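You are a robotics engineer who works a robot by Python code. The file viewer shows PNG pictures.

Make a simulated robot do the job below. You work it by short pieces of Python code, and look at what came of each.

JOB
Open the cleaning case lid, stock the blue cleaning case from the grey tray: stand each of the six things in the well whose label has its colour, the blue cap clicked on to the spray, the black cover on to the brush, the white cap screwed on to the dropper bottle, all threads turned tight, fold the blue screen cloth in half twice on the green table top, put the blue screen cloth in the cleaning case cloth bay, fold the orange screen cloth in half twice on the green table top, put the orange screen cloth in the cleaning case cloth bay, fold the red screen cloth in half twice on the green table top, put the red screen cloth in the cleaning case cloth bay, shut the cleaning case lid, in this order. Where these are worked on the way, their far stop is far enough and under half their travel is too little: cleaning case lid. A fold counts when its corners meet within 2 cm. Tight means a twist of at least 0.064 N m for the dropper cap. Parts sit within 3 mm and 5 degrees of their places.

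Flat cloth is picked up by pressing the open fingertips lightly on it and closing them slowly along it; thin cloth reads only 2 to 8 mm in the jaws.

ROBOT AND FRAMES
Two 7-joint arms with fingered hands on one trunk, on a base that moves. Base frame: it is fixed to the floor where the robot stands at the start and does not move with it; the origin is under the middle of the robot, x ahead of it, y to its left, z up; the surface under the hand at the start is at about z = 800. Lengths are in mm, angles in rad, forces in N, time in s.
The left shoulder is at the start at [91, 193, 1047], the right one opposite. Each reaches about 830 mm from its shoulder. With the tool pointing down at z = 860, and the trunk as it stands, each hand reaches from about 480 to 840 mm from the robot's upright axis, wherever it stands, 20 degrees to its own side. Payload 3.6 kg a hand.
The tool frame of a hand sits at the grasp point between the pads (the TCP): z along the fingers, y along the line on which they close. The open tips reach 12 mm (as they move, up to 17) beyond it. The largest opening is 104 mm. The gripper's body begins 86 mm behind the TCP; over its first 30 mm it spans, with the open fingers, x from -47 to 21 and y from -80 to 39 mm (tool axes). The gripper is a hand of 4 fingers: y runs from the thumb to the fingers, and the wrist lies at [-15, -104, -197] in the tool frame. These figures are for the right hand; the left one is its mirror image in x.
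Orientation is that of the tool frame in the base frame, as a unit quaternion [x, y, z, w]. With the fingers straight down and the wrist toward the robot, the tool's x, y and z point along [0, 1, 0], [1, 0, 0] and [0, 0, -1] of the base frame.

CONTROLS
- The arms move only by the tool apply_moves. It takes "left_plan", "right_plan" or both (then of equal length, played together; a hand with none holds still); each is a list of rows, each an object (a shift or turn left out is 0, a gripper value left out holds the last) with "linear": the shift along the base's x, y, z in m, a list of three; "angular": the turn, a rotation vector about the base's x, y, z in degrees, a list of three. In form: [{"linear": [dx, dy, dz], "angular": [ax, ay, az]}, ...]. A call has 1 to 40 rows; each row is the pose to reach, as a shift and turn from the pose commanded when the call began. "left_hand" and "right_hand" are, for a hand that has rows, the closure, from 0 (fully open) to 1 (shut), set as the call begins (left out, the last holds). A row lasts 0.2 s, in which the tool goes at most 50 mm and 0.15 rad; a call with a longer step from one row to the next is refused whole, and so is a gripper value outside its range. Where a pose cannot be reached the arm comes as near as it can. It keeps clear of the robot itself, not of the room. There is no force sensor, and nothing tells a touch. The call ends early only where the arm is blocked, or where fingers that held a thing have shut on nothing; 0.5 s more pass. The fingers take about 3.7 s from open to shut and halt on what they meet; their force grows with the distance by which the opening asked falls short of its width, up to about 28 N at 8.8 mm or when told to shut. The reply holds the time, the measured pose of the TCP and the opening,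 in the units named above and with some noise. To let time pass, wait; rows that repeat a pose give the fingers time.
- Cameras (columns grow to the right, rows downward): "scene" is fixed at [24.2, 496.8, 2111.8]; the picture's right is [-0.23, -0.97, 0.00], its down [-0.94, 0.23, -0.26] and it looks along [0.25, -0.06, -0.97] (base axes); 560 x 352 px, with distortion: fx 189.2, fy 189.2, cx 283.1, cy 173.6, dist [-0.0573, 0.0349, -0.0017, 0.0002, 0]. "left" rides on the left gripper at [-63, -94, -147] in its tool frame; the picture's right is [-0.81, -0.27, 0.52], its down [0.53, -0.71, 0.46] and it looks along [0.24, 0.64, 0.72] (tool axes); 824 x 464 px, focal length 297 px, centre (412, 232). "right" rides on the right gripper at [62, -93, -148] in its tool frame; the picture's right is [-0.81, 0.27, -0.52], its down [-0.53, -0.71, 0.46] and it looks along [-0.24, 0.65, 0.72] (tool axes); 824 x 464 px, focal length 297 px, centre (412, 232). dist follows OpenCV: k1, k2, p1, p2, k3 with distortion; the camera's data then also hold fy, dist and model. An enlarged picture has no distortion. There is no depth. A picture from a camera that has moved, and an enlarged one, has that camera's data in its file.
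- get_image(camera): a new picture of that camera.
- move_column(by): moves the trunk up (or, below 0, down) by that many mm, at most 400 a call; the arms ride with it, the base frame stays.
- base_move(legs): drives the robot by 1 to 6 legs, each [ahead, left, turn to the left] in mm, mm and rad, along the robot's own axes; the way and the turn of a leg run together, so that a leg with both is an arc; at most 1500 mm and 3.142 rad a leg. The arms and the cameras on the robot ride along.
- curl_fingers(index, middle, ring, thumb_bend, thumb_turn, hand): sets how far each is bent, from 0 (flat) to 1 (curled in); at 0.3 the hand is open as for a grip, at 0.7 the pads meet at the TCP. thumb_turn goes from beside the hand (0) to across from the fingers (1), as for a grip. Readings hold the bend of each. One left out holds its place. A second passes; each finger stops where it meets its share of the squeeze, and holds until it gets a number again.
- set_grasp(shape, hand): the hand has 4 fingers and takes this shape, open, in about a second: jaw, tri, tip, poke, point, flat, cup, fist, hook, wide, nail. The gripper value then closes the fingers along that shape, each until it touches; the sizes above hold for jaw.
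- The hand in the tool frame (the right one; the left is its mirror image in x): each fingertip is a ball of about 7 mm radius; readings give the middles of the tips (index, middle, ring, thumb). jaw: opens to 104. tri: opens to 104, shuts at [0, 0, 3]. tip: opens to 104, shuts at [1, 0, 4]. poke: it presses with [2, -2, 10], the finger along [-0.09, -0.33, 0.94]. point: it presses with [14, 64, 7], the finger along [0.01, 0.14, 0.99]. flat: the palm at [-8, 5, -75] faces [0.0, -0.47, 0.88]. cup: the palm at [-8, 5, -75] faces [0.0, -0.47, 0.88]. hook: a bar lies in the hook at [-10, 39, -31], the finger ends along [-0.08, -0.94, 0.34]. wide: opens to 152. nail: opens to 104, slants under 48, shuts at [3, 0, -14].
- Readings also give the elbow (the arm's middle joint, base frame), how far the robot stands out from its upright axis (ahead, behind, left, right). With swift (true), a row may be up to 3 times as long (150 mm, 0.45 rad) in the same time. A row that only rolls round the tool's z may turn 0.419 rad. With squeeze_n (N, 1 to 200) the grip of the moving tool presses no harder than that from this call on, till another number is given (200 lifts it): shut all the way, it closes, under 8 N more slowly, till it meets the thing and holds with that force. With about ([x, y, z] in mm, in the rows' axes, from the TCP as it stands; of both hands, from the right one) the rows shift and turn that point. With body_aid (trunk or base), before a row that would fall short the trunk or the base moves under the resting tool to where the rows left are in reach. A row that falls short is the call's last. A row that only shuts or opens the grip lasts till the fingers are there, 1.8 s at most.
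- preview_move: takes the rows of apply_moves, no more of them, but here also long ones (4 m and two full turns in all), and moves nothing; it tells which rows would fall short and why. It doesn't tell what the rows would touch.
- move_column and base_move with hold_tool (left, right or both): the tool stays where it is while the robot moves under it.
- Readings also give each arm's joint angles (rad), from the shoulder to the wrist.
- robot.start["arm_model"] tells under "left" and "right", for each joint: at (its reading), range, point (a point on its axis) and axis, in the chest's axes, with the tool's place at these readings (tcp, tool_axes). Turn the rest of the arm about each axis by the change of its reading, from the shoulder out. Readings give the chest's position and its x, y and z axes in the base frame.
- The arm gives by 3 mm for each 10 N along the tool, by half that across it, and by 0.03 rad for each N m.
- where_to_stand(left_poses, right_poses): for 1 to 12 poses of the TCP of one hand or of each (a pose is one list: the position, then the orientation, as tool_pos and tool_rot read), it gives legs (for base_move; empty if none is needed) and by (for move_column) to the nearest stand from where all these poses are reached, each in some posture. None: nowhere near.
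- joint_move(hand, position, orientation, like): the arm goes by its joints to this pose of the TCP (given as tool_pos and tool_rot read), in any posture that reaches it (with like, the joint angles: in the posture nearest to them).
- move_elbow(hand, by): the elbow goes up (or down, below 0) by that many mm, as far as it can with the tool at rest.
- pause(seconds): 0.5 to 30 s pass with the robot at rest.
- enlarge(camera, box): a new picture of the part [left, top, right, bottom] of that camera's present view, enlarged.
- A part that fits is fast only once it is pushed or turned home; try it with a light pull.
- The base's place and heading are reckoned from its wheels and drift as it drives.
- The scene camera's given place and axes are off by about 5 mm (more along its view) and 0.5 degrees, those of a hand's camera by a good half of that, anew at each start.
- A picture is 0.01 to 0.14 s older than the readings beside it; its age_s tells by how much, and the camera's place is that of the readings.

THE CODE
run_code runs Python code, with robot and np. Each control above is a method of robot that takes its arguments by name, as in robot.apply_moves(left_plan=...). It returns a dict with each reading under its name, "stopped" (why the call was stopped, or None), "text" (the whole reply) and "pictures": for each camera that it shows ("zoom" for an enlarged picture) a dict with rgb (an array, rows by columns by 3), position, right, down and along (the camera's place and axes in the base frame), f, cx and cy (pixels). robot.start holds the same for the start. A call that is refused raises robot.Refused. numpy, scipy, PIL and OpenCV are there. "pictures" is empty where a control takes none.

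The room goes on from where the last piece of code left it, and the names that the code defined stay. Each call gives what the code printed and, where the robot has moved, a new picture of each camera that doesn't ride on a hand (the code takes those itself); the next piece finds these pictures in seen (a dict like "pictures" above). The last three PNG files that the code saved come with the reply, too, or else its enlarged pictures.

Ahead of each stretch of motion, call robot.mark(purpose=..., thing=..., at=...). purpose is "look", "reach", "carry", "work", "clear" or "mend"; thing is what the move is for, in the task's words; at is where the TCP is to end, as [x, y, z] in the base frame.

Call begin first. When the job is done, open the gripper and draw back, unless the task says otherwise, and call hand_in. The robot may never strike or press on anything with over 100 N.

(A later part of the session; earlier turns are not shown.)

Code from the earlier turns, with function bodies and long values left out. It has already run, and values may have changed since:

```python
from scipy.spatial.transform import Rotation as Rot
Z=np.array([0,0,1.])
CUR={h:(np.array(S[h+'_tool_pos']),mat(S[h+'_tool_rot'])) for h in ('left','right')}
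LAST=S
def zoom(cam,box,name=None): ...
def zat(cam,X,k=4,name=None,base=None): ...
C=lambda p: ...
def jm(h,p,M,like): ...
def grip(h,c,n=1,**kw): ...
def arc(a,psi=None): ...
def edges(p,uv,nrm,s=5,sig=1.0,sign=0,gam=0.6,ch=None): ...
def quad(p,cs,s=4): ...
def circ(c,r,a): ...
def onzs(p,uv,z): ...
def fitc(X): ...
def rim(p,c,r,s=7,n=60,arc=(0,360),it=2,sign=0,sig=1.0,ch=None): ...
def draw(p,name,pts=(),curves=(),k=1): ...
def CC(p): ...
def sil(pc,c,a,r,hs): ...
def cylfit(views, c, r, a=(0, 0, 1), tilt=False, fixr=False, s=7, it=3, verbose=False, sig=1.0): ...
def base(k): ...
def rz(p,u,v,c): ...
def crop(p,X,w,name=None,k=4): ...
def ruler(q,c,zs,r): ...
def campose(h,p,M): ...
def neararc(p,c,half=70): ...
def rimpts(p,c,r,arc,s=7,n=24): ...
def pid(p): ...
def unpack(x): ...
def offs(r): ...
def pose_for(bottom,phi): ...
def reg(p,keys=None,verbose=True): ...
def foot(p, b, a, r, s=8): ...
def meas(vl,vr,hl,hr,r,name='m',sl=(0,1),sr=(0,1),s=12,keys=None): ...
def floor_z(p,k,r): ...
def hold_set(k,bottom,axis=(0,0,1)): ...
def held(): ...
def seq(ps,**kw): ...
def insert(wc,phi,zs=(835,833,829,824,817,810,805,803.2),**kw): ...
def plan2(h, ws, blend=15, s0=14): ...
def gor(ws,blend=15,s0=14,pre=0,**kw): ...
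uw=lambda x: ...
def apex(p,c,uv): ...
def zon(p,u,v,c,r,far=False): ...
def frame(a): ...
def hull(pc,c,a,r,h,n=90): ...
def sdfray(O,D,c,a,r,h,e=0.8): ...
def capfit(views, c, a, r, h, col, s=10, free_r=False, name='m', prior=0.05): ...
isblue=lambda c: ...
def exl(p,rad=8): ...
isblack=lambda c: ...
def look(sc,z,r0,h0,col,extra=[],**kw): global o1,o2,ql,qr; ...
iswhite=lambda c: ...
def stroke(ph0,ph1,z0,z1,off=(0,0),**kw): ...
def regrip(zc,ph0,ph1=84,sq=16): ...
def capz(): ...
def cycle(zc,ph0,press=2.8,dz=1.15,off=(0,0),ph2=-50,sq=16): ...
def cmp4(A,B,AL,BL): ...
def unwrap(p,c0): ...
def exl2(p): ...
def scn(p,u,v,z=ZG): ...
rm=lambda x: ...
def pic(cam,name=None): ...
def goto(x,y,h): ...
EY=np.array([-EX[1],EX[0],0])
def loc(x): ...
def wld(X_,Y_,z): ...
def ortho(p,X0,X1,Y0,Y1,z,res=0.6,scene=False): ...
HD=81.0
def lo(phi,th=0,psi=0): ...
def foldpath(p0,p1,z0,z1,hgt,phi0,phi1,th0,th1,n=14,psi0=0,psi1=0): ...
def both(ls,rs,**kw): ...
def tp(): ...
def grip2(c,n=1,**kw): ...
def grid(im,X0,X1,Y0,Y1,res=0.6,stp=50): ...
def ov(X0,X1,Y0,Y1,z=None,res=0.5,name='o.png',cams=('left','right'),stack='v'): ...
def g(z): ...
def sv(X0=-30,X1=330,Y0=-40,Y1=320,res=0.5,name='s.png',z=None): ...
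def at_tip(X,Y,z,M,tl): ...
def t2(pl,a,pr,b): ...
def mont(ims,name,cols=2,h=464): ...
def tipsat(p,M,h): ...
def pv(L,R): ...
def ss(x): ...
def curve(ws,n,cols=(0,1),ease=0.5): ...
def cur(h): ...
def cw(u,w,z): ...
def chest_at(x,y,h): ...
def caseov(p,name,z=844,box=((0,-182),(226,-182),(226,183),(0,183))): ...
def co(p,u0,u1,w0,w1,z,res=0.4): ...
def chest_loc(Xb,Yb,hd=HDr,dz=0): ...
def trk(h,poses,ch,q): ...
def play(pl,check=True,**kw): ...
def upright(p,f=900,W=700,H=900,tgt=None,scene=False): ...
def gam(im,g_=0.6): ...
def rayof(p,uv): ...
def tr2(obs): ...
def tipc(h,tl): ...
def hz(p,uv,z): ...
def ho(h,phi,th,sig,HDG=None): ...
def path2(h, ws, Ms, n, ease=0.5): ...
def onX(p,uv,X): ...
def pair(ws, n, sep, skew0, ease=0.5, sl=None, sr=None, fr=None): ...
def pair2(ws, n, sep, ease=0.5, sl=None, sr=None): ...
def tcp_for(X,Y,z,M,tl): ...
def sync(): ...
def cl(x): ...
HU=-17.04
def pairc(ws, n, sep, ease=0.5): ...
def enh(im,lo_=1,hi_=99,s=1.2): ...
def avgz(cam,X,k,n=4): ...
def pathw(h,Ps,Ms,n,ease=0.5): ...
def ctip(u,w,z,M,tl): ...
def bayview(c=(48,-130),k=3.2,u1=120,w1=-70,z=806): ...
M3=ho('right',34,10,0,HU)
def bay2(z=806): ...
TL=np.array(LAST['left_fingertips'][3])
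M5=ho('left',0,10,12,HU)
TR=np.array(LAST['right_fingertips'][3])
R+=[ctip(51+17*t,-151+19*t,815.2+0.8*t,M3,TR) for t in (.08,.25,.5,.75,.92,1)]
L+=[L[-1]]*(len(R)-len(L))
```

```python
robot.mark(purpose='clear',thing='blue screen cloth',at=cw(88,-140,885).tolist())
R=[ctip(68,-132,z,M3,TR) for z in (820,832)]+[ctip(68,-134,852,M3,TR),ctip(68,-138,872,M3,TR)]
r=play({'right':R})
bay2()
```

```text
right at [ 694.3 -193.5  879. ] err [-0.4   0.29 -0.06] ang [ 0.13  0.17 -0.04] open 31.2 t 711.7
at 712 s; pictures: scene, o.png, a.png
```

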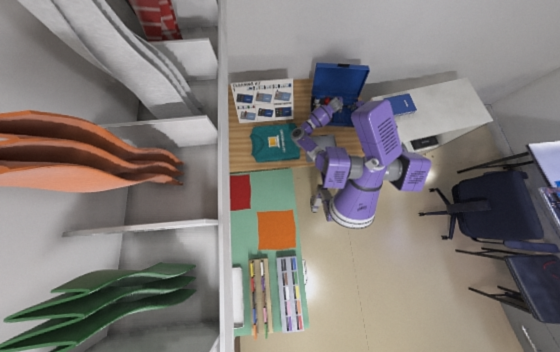

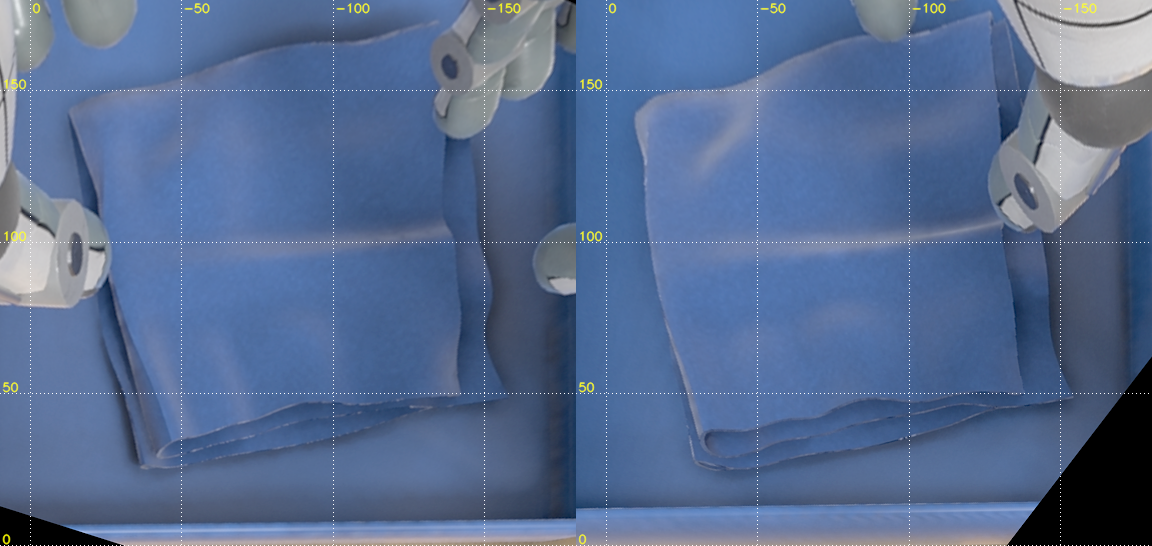

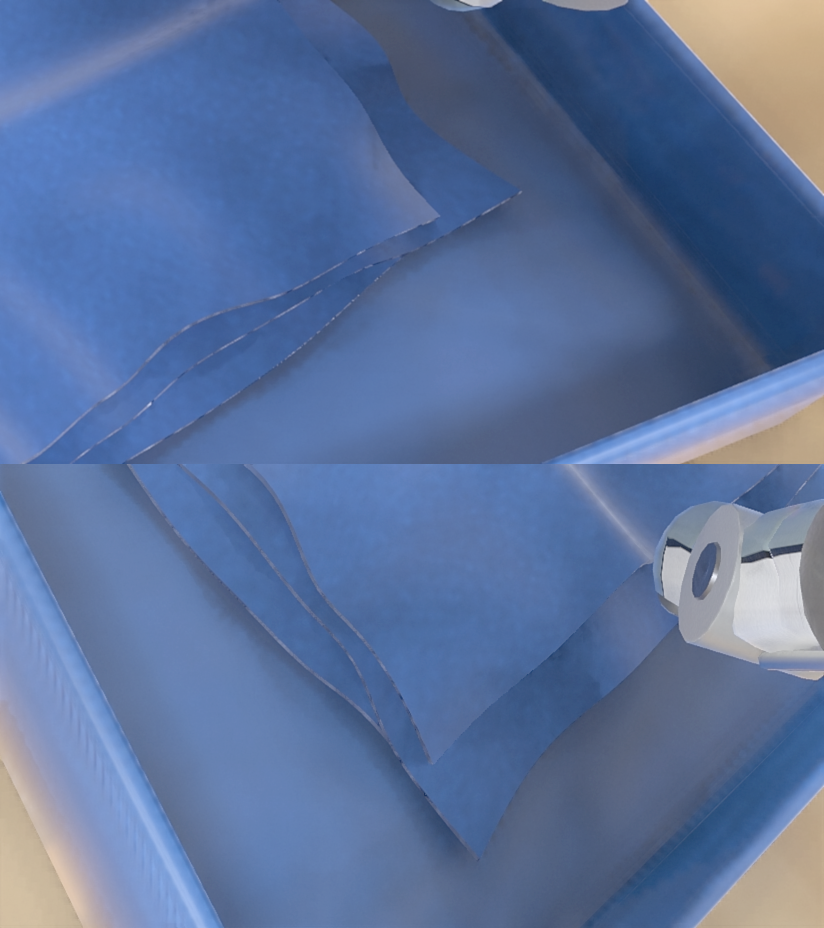

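```python
zs=sv(-40,320,250,600,res=0.45,name='s.png')
qL=np.array([1.557,0.206,-1.501,1.784,0.963,-0.984,0.248]);qR=np.array([1.415,0.428,-0.724,1.054,1.445,-1.506,-1.251])
for Xb,Yb in [(-345,350),(-330,380)]:
    ch=chest_loc(Xb,Yb);print(Xb,Yb)
    kl=[(41,410,930,-90,1),(41,410,810,-90,1),(-3,430,945,-90,0),(-3,340,884,-90,-12),(-3,255,821,-90,-22)]
    kr=[(251,410,930,88,1),(251,410,810,88,1),(205,430,945,90,5),(205,340,884,90,16),(205,255,821,90,30)]
    for h,ks,q in (('left',kl,qL),('right',kr,qR)):
        out=trk(h,[(wld(*k[:3]),lo(k[3],k[4])) for k in ks],ch,q)
        print(h);print('\n'.join('  %s %s'%(k,o) for k,o in zip(ks,out)))
```

```text
-345 350
left
  (41, 410, 930, -90, 1) e0 m0.39 j3 el[-87, 768, 1098]
  (41, 410, 810, -90, 1) e0 m0.56 j3 el[-115, 750, 1030]
  (-3, 430, 945, -90, 0) e0 m0.20 j3 el[-116, 791, 1102]
  (-3, 340, 884, -90, -12) e0 m0.36 j3 el[-27, 688, 1082]
  (-3, 255, 821, -90, -22) e0 m0.58 j1 el[1, 567, 1057]
right
  (251, 410, 930, 88, 1) e0 m0.52 j1 el[21, 143, 1106]
  (251, 410, 810, 88, 1) e0 m0.39 j1 el[4, 185, 1064]
  (205, 430, 945, 90, 5) e0 m0.63 j1 el[13, 111, 1091]
  (205, 340, 884, 90, 16) e0 m0.79 j5 el[-36, 51, 1027]
  (205, 255, 821, 90, 30) e0 m0.58 j5 el[-64, 51, 991]
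-330 380
left
  (41, 410, 930, -90, 1) e0 m0.34 j3 el[-57, 782, 1093]
  (41, 410, 810, -90, 1) e0 m0.52 j3 el[-91, 767, 1021]
  (-3, 430, 945, -90, 0) e0 m0.16 j3 el[-81, 805, 1097]
  (-3, 340, 884, -90, -12) e0 m0.37 j3 el[2, 690, 1080]
  (-3, 255, 821, -90, -22) e0 m0.48 j1 el[16, 567, 1055]
right
  (251, 410, 930, 88, 1) e0 m0.65 j1 el[28, 134, 1096]
  (251, 410, 810, 88, 1) e0 m0.55 j1 el[10, 165, 1045]
  (205, 430, 945, 90, 5) e0 m0.74 j1 el[18, 106, 1085]
  (205, 340, 884, 90, 16) e0 m0.78 j5 el[-37, 54, 1024]
  (205, 255, 821, 90, 30) e0 m0.55 j5 el[-65, 59, 988]
at 712 s; pictures: s.png
```

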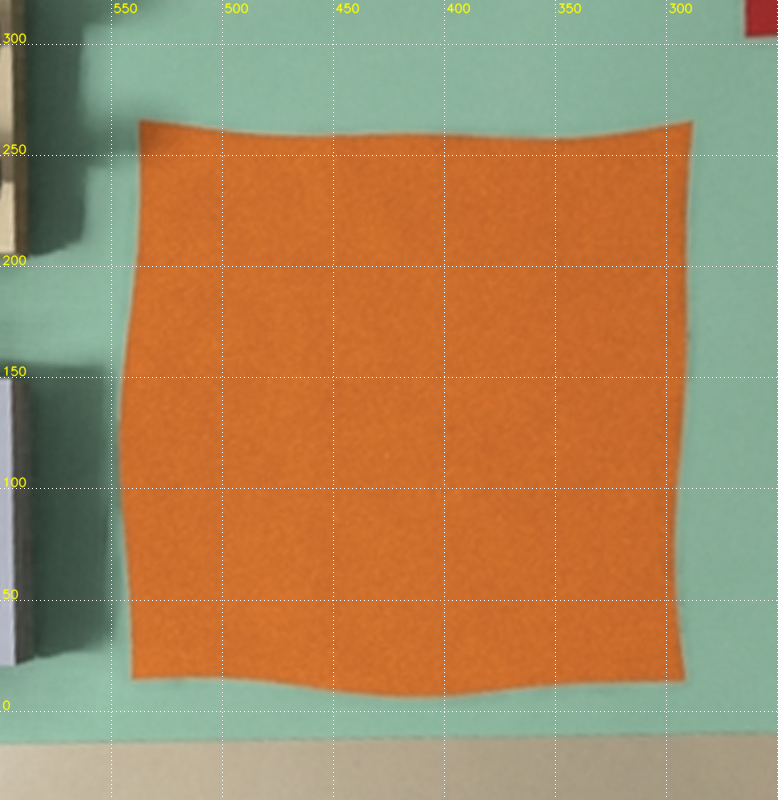

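```python
def rel_to_now(p,M,Xb,Yb,hd):
    # a pose wanted at the stand (Xb,Yb,hd), as it must be now so that it rides there
    x,y,h=LAST['robot x, y, heading'];b=wld(Xb,Yb,0);Rz=Rot.from_euler('z',h-hd).as_matrix()
    return np.array([x,y,0])+Rz@(p-b),Rz@M
HDr_=np.radians(HD)
robot.mark(purpose='reach',thing='orange screen cloth',at=wld(245,406,950).tolist())
pL,ML=rel_to_now(wld(36,420,950),lo(-88,1),-340,360,HDr_);pR,MR=rel_to_now(wld(240,395,950),lo(85,1),-340,360,HDr_)
print(cl(pL),cl(pR))
n=14
L=pathw('left',[cw(10,0,955),pL],[ho('left',-30,2,12,HU),ML],n)
R=pathw('right',[cw(85,-125,925),pR],[ho('right',50,5,0,HU),MR],n)
for a,b in zip(L,R): print(cl(a[0]).round(),cl(b[0]).round())
pv(L,R)
```

```text
[-140.6   -13.93  950.  ] [ 63.78 -35.59 950.  ]
[ 62.  -6. 935.] [  86. -125.  887.]
[ 52.  -4. 941.] [  86. -125.  896.]
[ 39.  -2. 947.] [  86. -125.  907.]
[ 25.  -0. 953.] [  85. -125.  918.]
[  9.  -0. 955.] [  85. -125.  925.]
[ -9.  -1. 955.] [  84. -123.  930.]
[-27.  -2. 955.] [  83. -117.  935.]
[-46.  -3. 955.] [  80. -108.  940.]
[-65.  -5. 954.] [ 78. -97. 943.]
[-84.  -7. 954.] [ 75. -84. 946.]
[-101.   -9.  953.] [ 72. -70. 948.]
[-117.  -11.  952.] [ 69. -57. 949.]
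[-130.  -12.  951.] [ 66. -45. 950.]
[-141.  -14.  950.] [ 64. -36. 950.]
every row is in reach
left fingertips at the last pose, as now bent (base frame): [[498.0, -42.0, 946.0], [515.0, -46.0, 947.0], [530.0, -50.0, 951.0], [515.0, 1.0, 947.0]]
right fingertips at the last pose, as now bent (base frame): [[702.0, -78.0, 946.0], [718.0, -84.0, 946.0], [734.0, -90.0, 950.0], [691.0, -123.0, 947.0]]
at 712 s; pictures: scene
```

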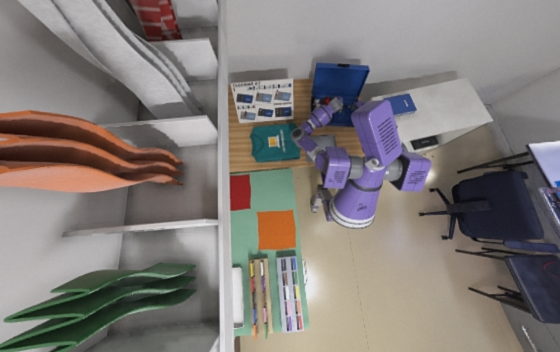

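```python
r=both(L,R,left_hand=0.58,right_hand=0.58)
b=wld(-340,360,0);r=goto(b[0],b[1],HDr_);sync()
print(cur('left'),cur('right'))
P=ov(-40,310,250,580,z=799.5,res=0.5,name='o.png',stack='h')
pl_=pic('left');pr_=pic('right')
mont([gam(pl_['rgb'],.8),gam(pr_['rgb'],.8)],'a.png',cols=1)
```

```text
left at [510.2 -21.  950.1] err [-0.19 -0.38  0.1 ] ang [ 0.17 -0.15 -0.15] open 41.3 t 715.0
right at [ 699.9 -101.2  950.2] err [0.44 0.02 0.2 ] ang [ 0.26 -0.1   0.12] open 42.4 t 715.0
base [-14.7, 64.7, 1.395] None [-7.0, 110.9, 1202.0] [0.1609, 0.8843, -0.4384] t 719.5
left moved since [ 0.   0.1 -0. ]
right moved since [-0.8 -0.3  0.2]
[ 35.1  411.41 949.9 ] [238.62 382.96 949.77]
at 720 s; pictures: scene, o.png, a.png
```

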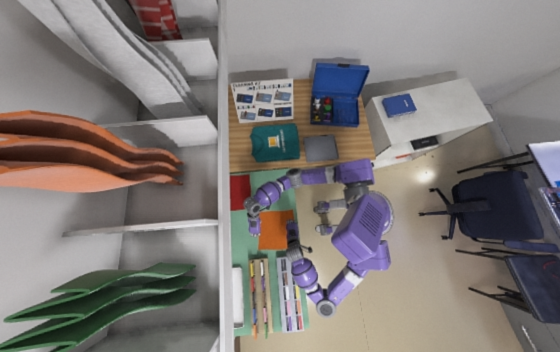

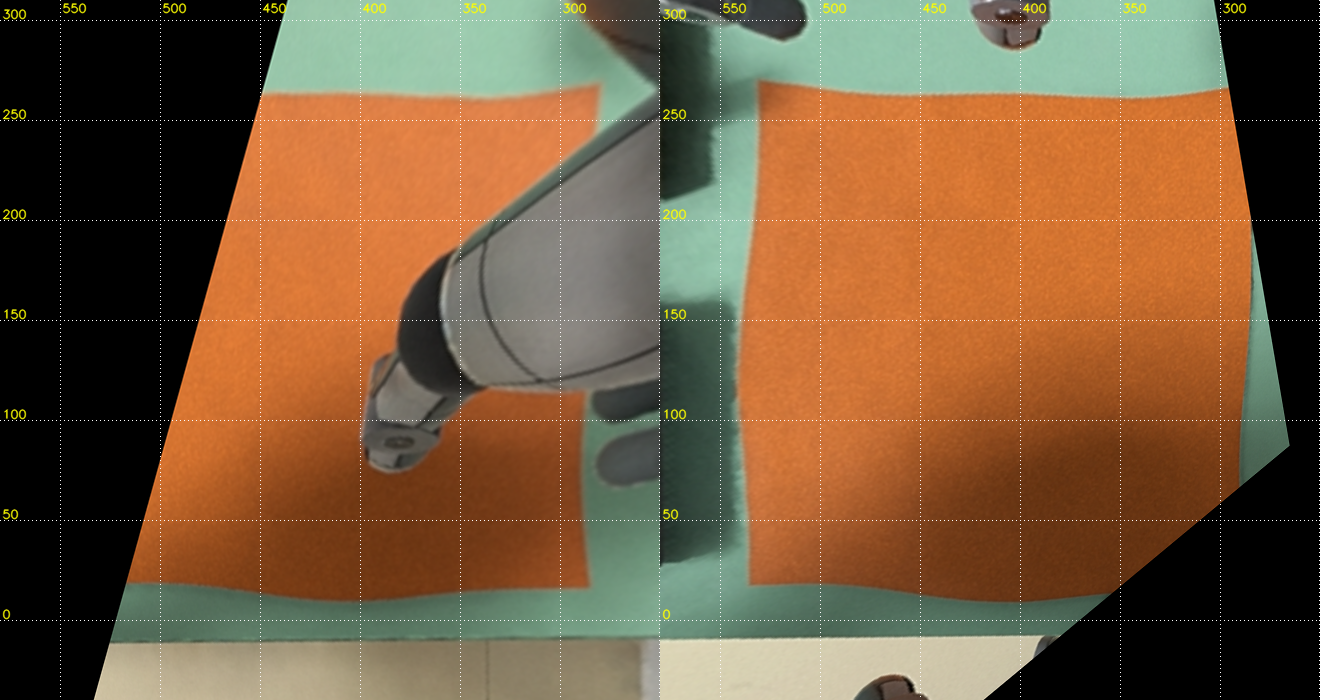

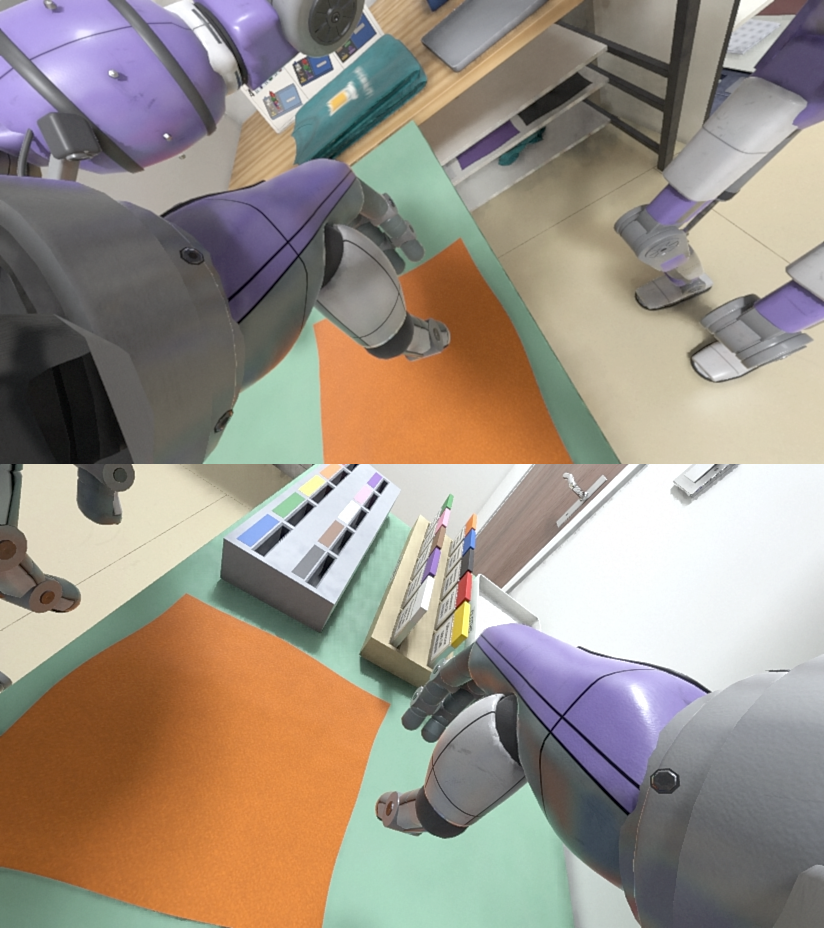

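```python
def level(h):
    T=np.array(LAST[h+'_fingertips']);f=(T[0]+T[1])/2;return np.degrees(np.arctan2(f[2]-T[3][2],f[1]-T[3][1]))
print(level('left'),level('right'),LAST['left_fingertips'],LAST['right_fingertips'])
robot.mark(purpose='reach',thing='orange screen cloth',at=wld(240,406,810).tolist())
ML=lo(-91,0.4);MR=lo(88,0.7)
L=path2('left',[(32,409.5,860),(32,409.5,819)],[ML,ML],7);R=path2('right',[(240,404,865),(240,406.3,819)],[MR,MR],7)
r=both(L,R);tp()
```

```text
0.6393255109391056 1.1721286209350754 [[-6.3, 29.7, 3.8], [10.9, 27.0, 3.1], [27.9, 28.5, -0.1], [0.0, -29.9, 2.8]] [[5.9, 27.7, 4.2], [-11.6, 29.6, 4.0], [-27.9, 28.8, 0.7], [0.5, -30.0, 2.9]]
left at [ -6.9 442.5 818.9] err [-0.45 -0.17 -0.1 ] ang [0.13 0.14 0.18] open 41.3 t 721.9
right at [ 30.4 647.  819. ] err [ 1.15 -0.6   0.  ] ang [0.19 0.18 0.13] open 42.4 t 721.9
left [[25.0, 380.3, 815.2], [42.3, 382.8, 815.9], [32.2, 439.8, 816.0]]
right [[234.6, 433.0, 815.2], [252.2, 434.3, 815.5], [238.1, 375.1, 815.6]]
at 722 s; pictures: scene
```

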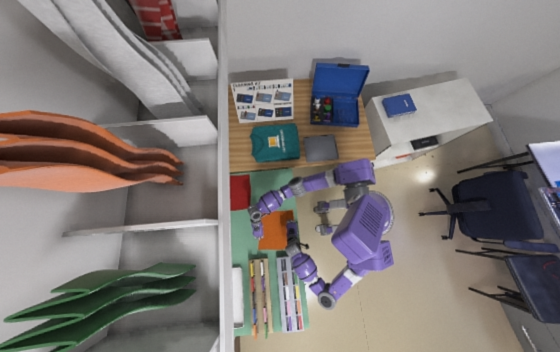

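```python
ML=lo(-91,0.8);MR=lo(88,1.0)
r=both([(wld(32,408.7,813),ML),(wld(32,408.7,809.6),ML)],[(wld(240,408,813),MR),(wld(240,408,809.6),MR)]);tp()
r=grip2(1.0,2,squeeze_n=13);tp()
P=ov(-40,310,250,580,z=799.5,res=0.5,name='o.png',stack='h')
a=zat('left',wld(32,409,806),3.5);b=zat('right',wld(240,407,806),3.5)
mont([gam(a['rgb'],.8),gam(b['rgb'],.8)],'a.png',cols=1)
sv(-40,320,250,600,res=0.45,name='s.png')
```

```text
left at [ -6.1 441.9 812.7] err [-0.44 -0.64  3.1 ] ang [ 0.17  0.22 -0.23] open 42.4 t 722.8
right at [ 28.9 647.6 812.7] err [ 1.33 -0.27  3.1 ] ang [ 0.12 -0.28  0.13] open 43.7 t 722.8
left [[24.4, 379.4, 809.2], [41.6, 381.8, 809.9], [31.9, 438.9, 809.6]]
right [[235.0, 434.6, 808.8], [252.5, 435.9, 809.1], [238.4, 375.1, 809.4]]
left open 4.9 err [ 0.36 -0.24  2.5 ] [[-4.9, 7.0, 2.4], [10.4, -2.7, 2.7], [28.0, 0.0, -0.1], [-1.8, -10.8, 1.5]]
right open 5.2 err [ 2.23 -0.37  1.9 ] [[4.3, -2.0, 3.3], [-10.6, 4.4, 1.9], [-28.7, 0.1, 0.4], [0.2, -16.1, 1.7]]
t 725.5 None
left [[26.8, 401.4, 809.8], [42.3, 410.7, 809.4], [30.3, 419.1, 810.4]]
right [[235.6, 403.9, 808.2], [250.7, 409.8, 809.7], [239.3, 389.7, 809.6]]
at 726 s; pictures: scene, o.png, a.png, s.png
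```

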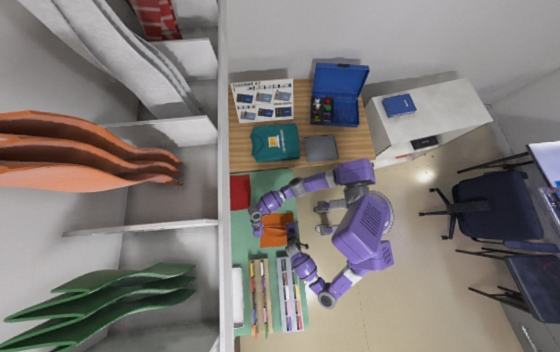

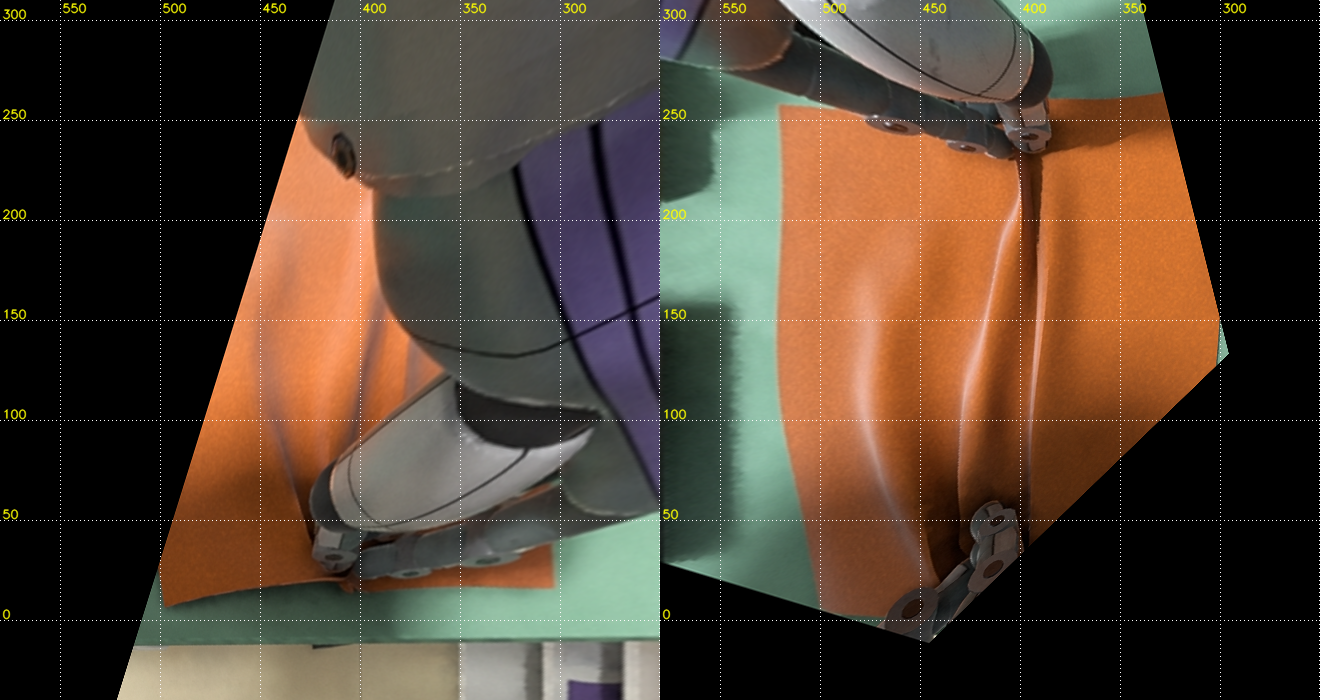

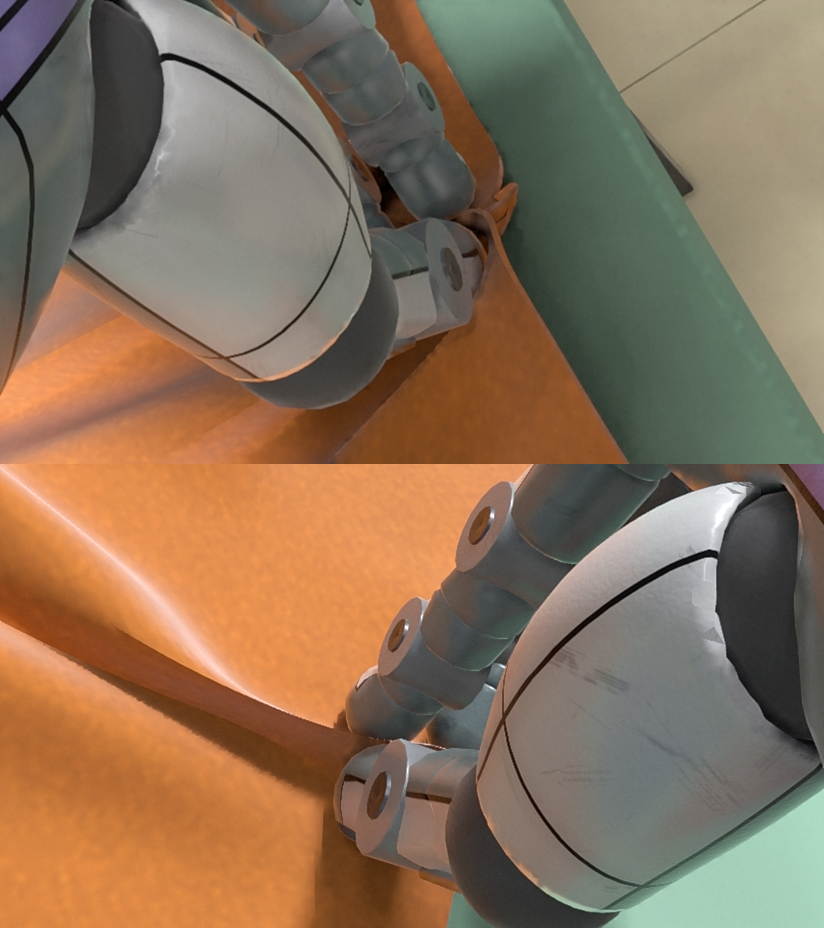

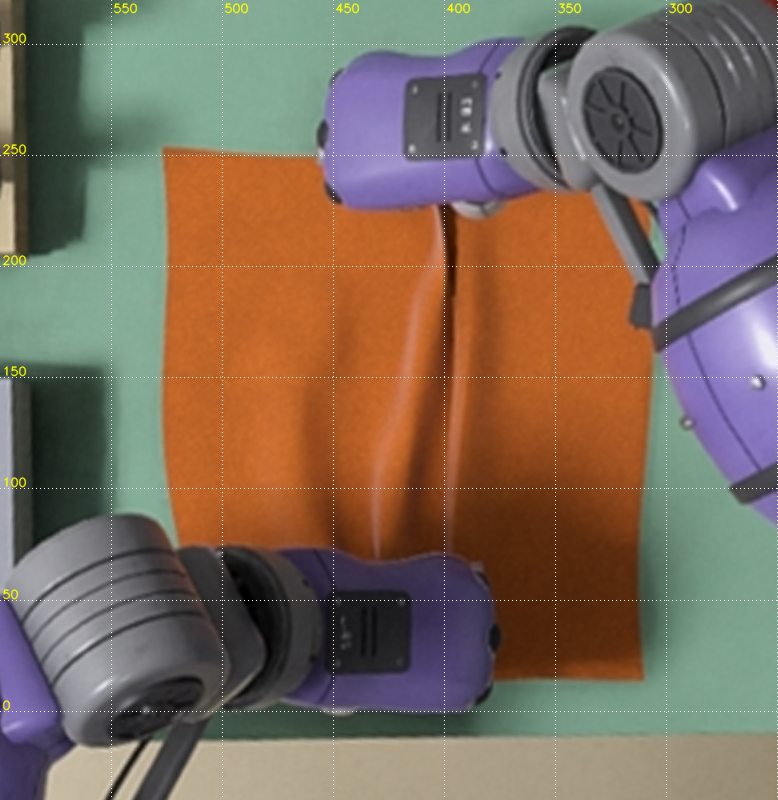

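```python
robot.mark(purpose='work',thing='orange screen cloth',at=wld(192,425,945).tolist())
n=10
Lw=curve([[32,408.7,809.6,-91,0.8],[31,409,835,-91,0.5],[14,415,900,-90,-1],[-15,425,945,-90,-3]],n,cols=(0,1,2))
Rw=curve([[240,408,809.6,88,1],[239,408,835,88,1.5],[222,415,900,88,4],[193,425,945,88,7]],n,cols=(0,1,2))
L=[(wld(*w[:3]),lo(w[3],w[4])) for w in Lw];R=[(wld(*w[:3]),lo(w[3],w[4])) for w in Rw]
r=both(L,R)
pl_=pic('left');pr_=pic('right')
a=zoom('left',[200,240,600,464]);b=zoom('right',[20,100,480,359])
mont([gam(a['rgb'],.8),gam(b['rgb'],.8)],'a.png',cols=1)
zs=sv(-80,280,330,520,res=0.45,name='s.png',z=850)
```

```text
left at [-29.9 397.7 945.3] err [-0.79 -0.97  0.3 ] ang [ 0.23 -0.25 -0.02] open 2.6 t 728.3
right at [  5.3 603.8 945.2] err [ 1.88 -0.31  0.2 ] ang [-0.05 -0.15 -0.14] open 2.6 t 728.3
at 730 s; pictures: scene, a.png, s.png
```

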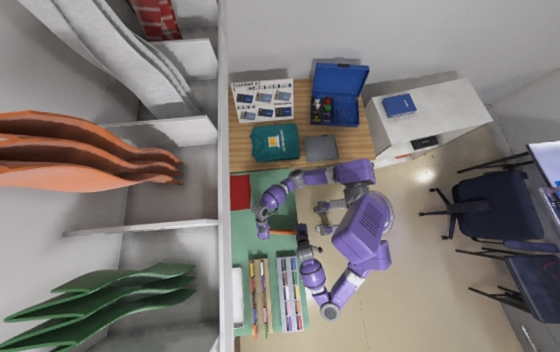

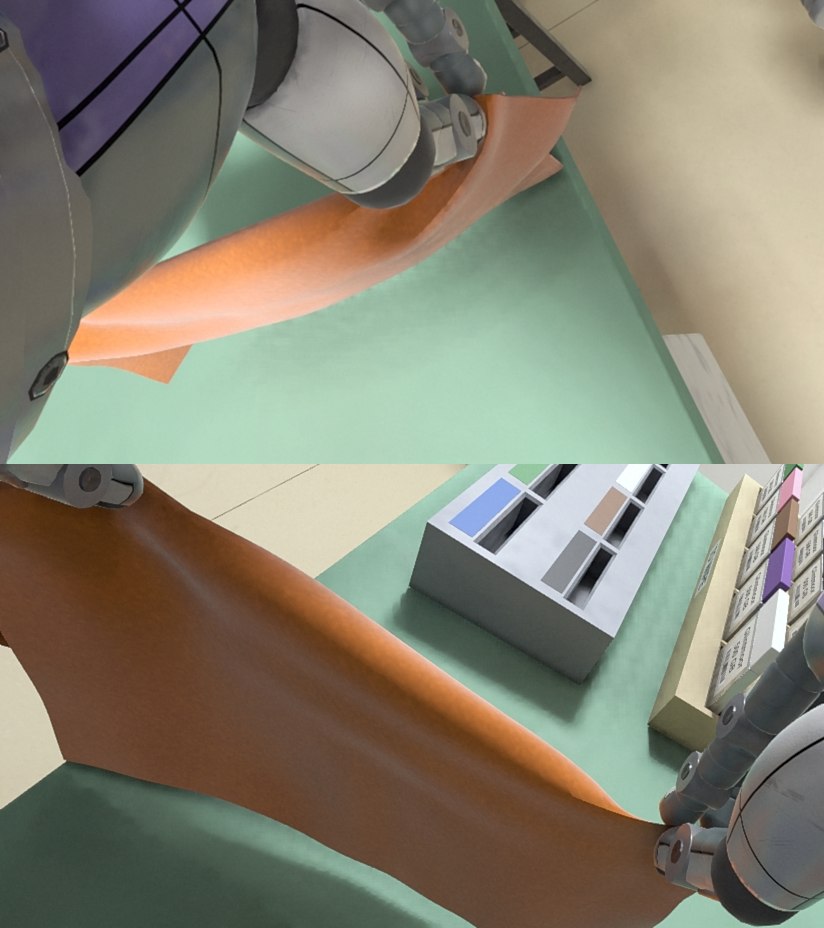

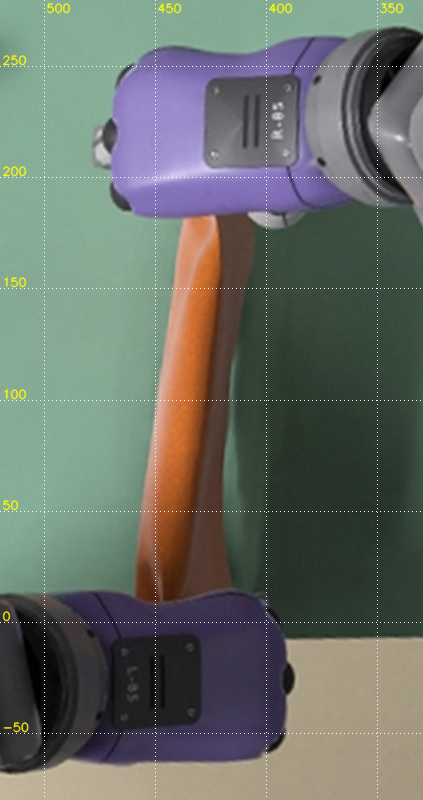

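```python
print('B near(-Y half)',tr2([(C(a),(562,168)),(C(b),(66,762-464))]))
print('far(+Y half) on planes',[onX(C(a),(168,383),X) for X in (190,200,210,220)])
print('A near(+Y half) on planes',[onX(C(a),(578,92),X) for X in (-40,-50,-60)])
mont([gam(pl_['rgb'],.8),gam(pr_['rgb'],.8)],'a.png',cols=1)
```

```text
B near(-Y half) (array([ -7.5, 409.3, 797.7]), array([1.5, 1.5]))
far(+Y half) on planes [array([190. , 435.4, 872. ]), array([200. , 432.6, 863.5]), array([210. , 429.8, 854.9]), array([220. , 426.9, 846.4])]
A near(+Y half) on planes [array([-40. , 402.3, 850.1]), array([-50. , 430.3, 914.7]), array([-60. , 458.3, 979.4])]
at 730 s; pictures: a.png
```

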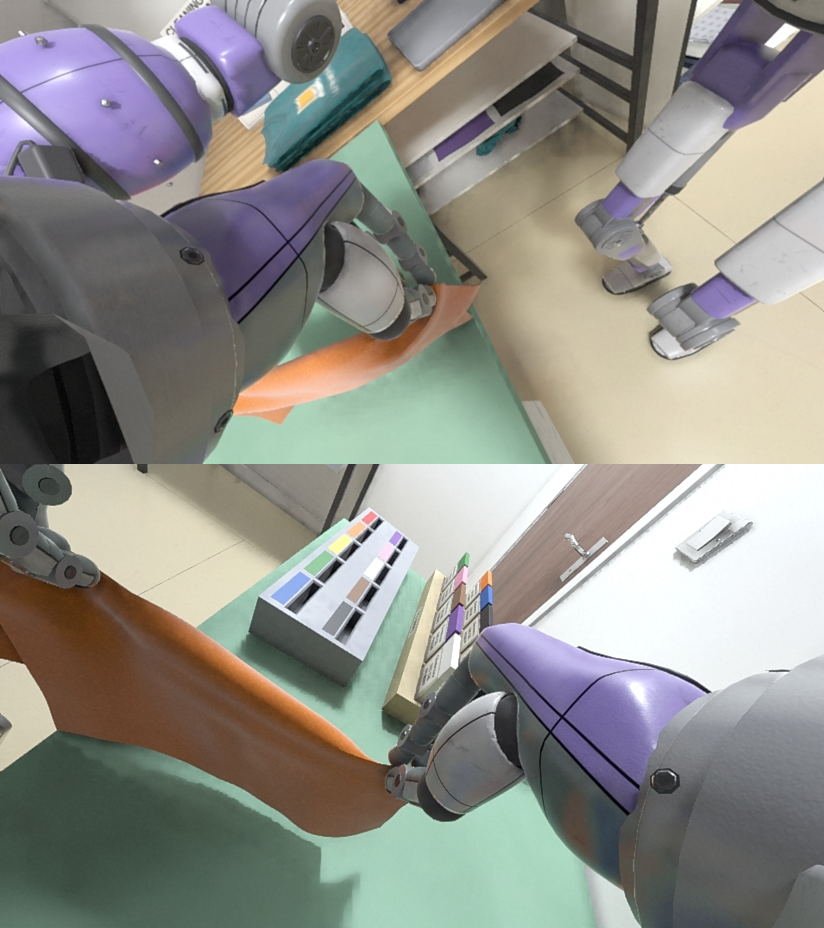

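```python
c=zoom('right',[250,300,450,413]);d=zoom('left',[210,350,370,440])
mont([gam(c['rgb'],.7),gam(d['rgb'],.8)],'a.png',cols=1)
for uv in [(330,374),(378,366),(250,335),(160,290)]:
    o,dd=rayof(C(pr_),uv);print(uv,[np.r_[loc(o+dd*t),(o+dd*t)[2]].round() for t in [(Y-loc(o)[1])/(dd@EY) for Y in (400,412,425)]])
```

```text
(330, 374) [array([192., 400., 841.]), array([202., 412., 804.]), array([213., 425., 765.])]
(378, 366) [array([208., 400., 891.]), array([220., 412., 862.]), array([234., 425., 831.])]
(250, 335) [array([127., 400., 849.]), array([127., 412., 814.]), array([127., 425., 775.])]
(160, 290) [array([ 67., 400., 858.]), array([ 58., 412., 824.]), array([ 48., 425., 787.])]
at 730 s; pictures: a.png
```

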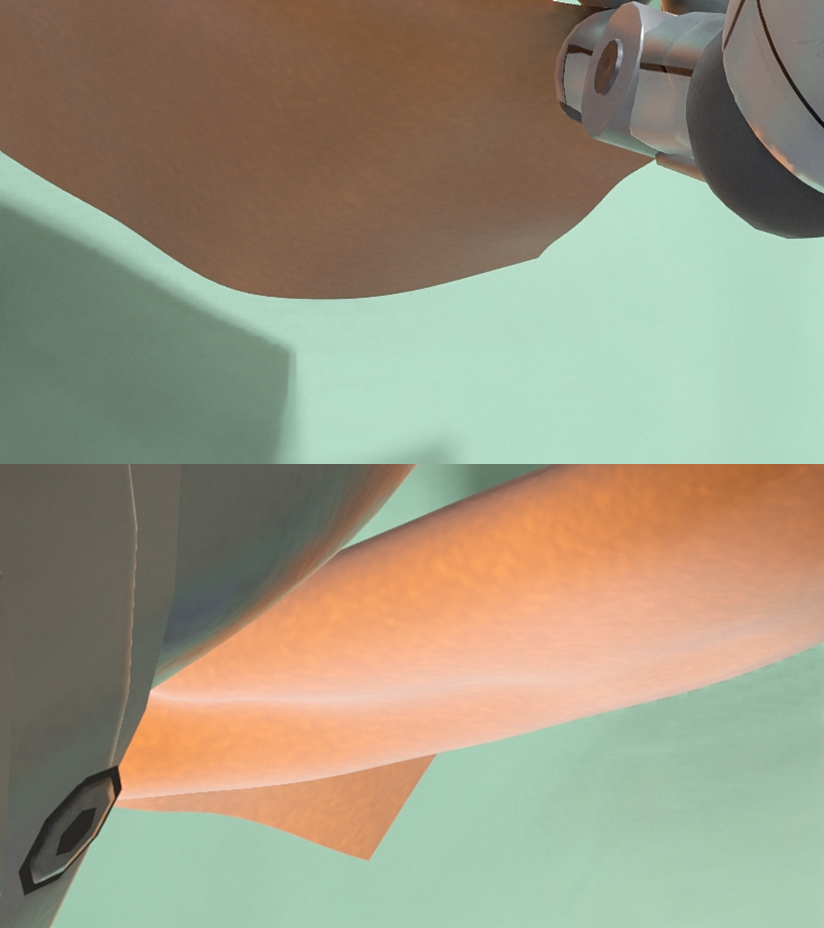

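```python
robot.mark(purpose='work',thing='orange screen cloth',at=wld(187,287,821).tolist())
n=22
W_=np.array([[425,945,425,945,-3,7],[402,938,420,917,-5,9],[350,916,386,886,-9,13],[300,888,341,868,-14,19],[262,850,306,843,-19,26],[240,821,287,821,-22,30]],float)
Wc=curve(np.c_[(W_[:,0]+W_[:,2])/2,(W_[:,1]+W_[:,3])/2,W_],n,cols=(0,1))[:,2:]
L=[];R=[]
for yl,zl_,yr,zr_,tl,tr in Wc:
    dx=np.sqrt(208**2-(yl-yr)**2-(zl_-zr_)**2);a_=np.degrees(np.arctan2(yr-yl,dx))
    L.append((wld(-15.5,yl,zl_),lo(-90+0.6*a_,tl)));R.append((wld(-15.5+dx,yr,zr_),lo(88+0.3*a_,tr)))
r=both(L,R)
P=ov(-70,260,210,460,z=800,res=0.45,name='o.png',stack='h')
sv(-70,280,200,480,res=0.45,name='s.png')
pl_=pic('left');pr_=pic('right')
mont([gam(pl_['rgb'],.8),gam(pr_['rgb'],.8)],'a.png',cols=1)
```

```text
left at [152.7 369.1 820.7] err [-0.83 -0.14 -0.3 ] ang [ 0.16 -0.08 -0.11] open 2.6 t 734.4
right at [139.9 576.7 821.2] err [ 1.09 -0.01  0.2 ] ang [ 0.03 -0.2   0.02] open 2.6 t 734.4
at 736 s; pictures: scene, o.png, s.png, a.png
```

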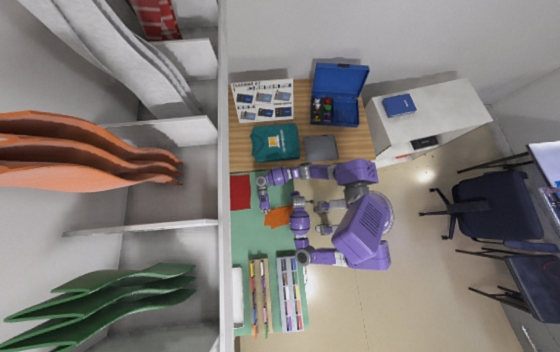

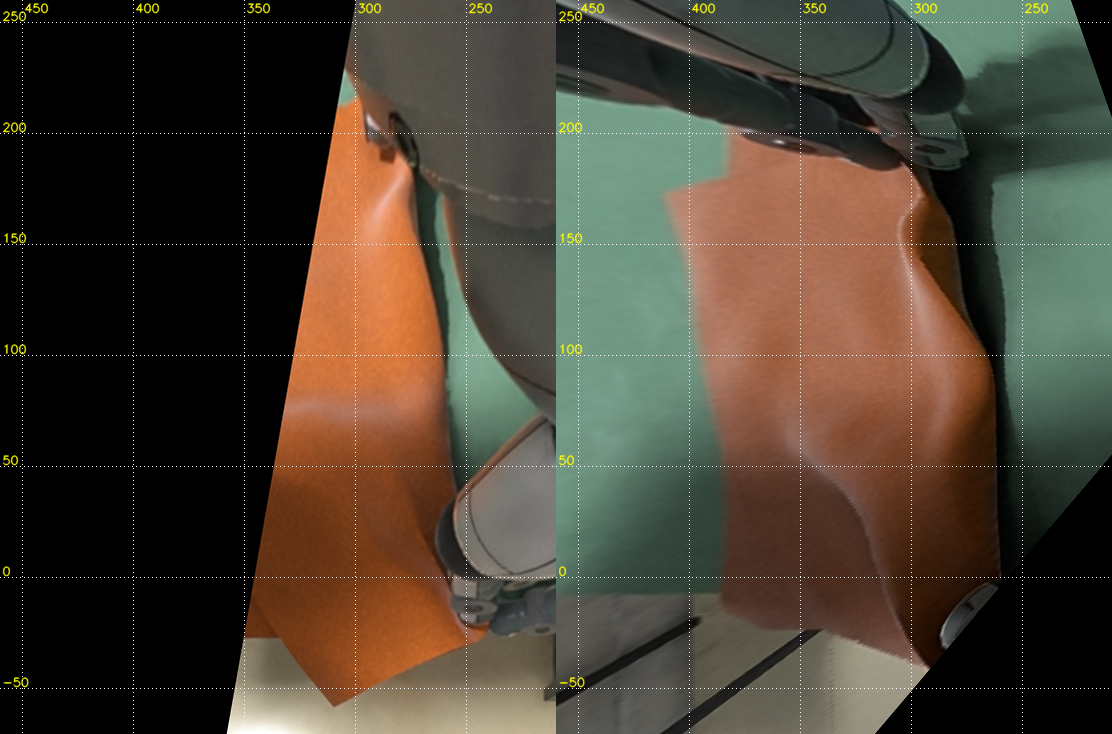

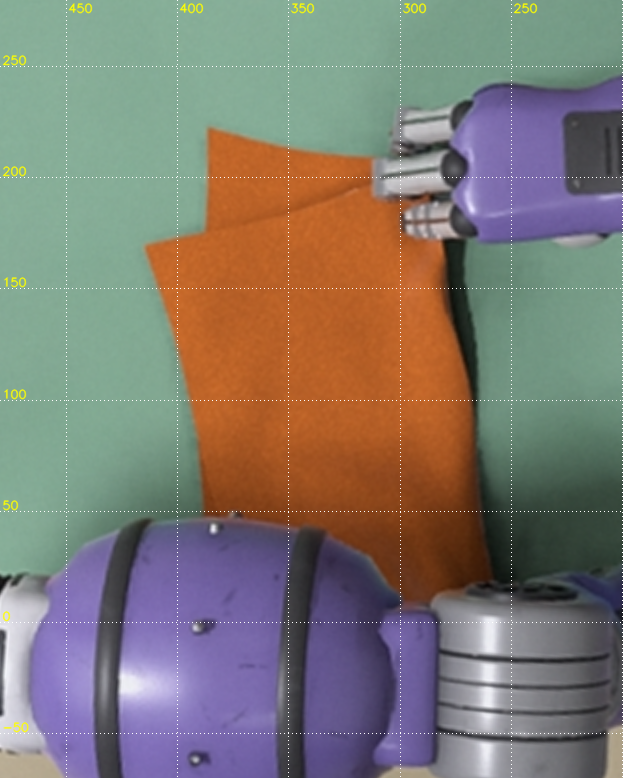

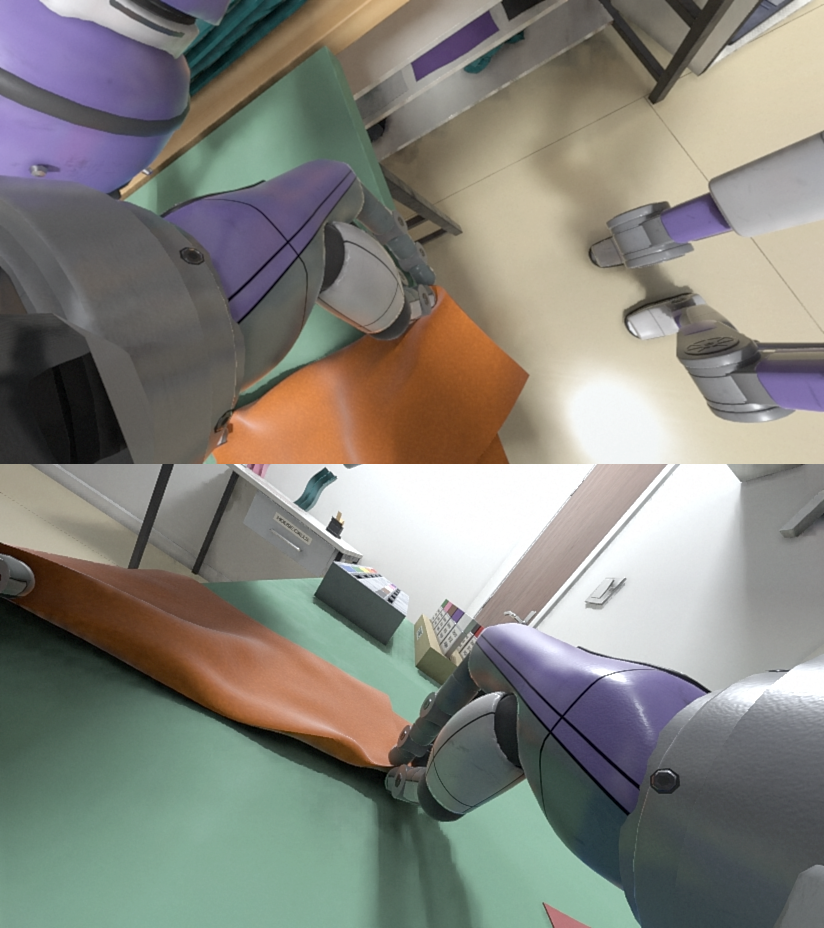

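```python
robot.mark(purpose='reach',thing='orange screen cloth',at=wld(160,405,850).tolist())
n=6;s=np.linspace(0,1,n+1)[1:]
pl0,Ml0=CUR['left'];pr0,Mr0=CUR['right']
L=[(pl0-EY*8*t+Z*5*t*t,Ml0) for t in s];R=[(pr0-EY*8*t+Z*5*t*t,Mr0) for t in s]
ML=lo(-80,18);MR=lo(85,18)
sv_=dict(CUR);CUR['left']=L[-1];CUR['right']=R[-1]
L+=path2('left',[(-15,232,853),(0,270,868),(16,303,856)],[lo(-82,-15),lo(-80,5),ML],10)
R+=path2('right',[(187,281,853),(172,345,868),(162,410,856)],[lo(90,27),lo(87,22),MR],10)
CUR.update(sv_)
r=both(L,R,left_hand=0.7,right_hand=0.7);tp()
P=ov(-80,260,210,460,z=801,res=0.45,name='o.png',stack='h')
sv(-80,280,200,480,res=0.45,name='s.png')
pl_=pic('left');pr_=pic('right')
mont([gam(pl_['rgb'],.8),gam(pr_['rgb'],.8)],'a.png',cols=1)
```

```text
left at [ 95.6 410.2 856.3] err [-0.63 -0.    0.3 ] ang [ 0.29  0.02 -0.22] open 30.7 t 740.0
right at [ 14.7 571.1 856.2] err [ 1.31 -0.04  0.2 ] ang [-0.12  0.3   0.04] open 32.0 t 740.0
left [[14.3, 279.7, 859.6], [30.9, 283.8, 858.4], [12.1, 324.9, 845.9]]
right [[158.3, 432.7, 859.2], [175.1, 431.1, 859.3], [160.6, 387.1, 845.8]]
at 740 s; pictures: scene, o.png, s.png, a.png
```

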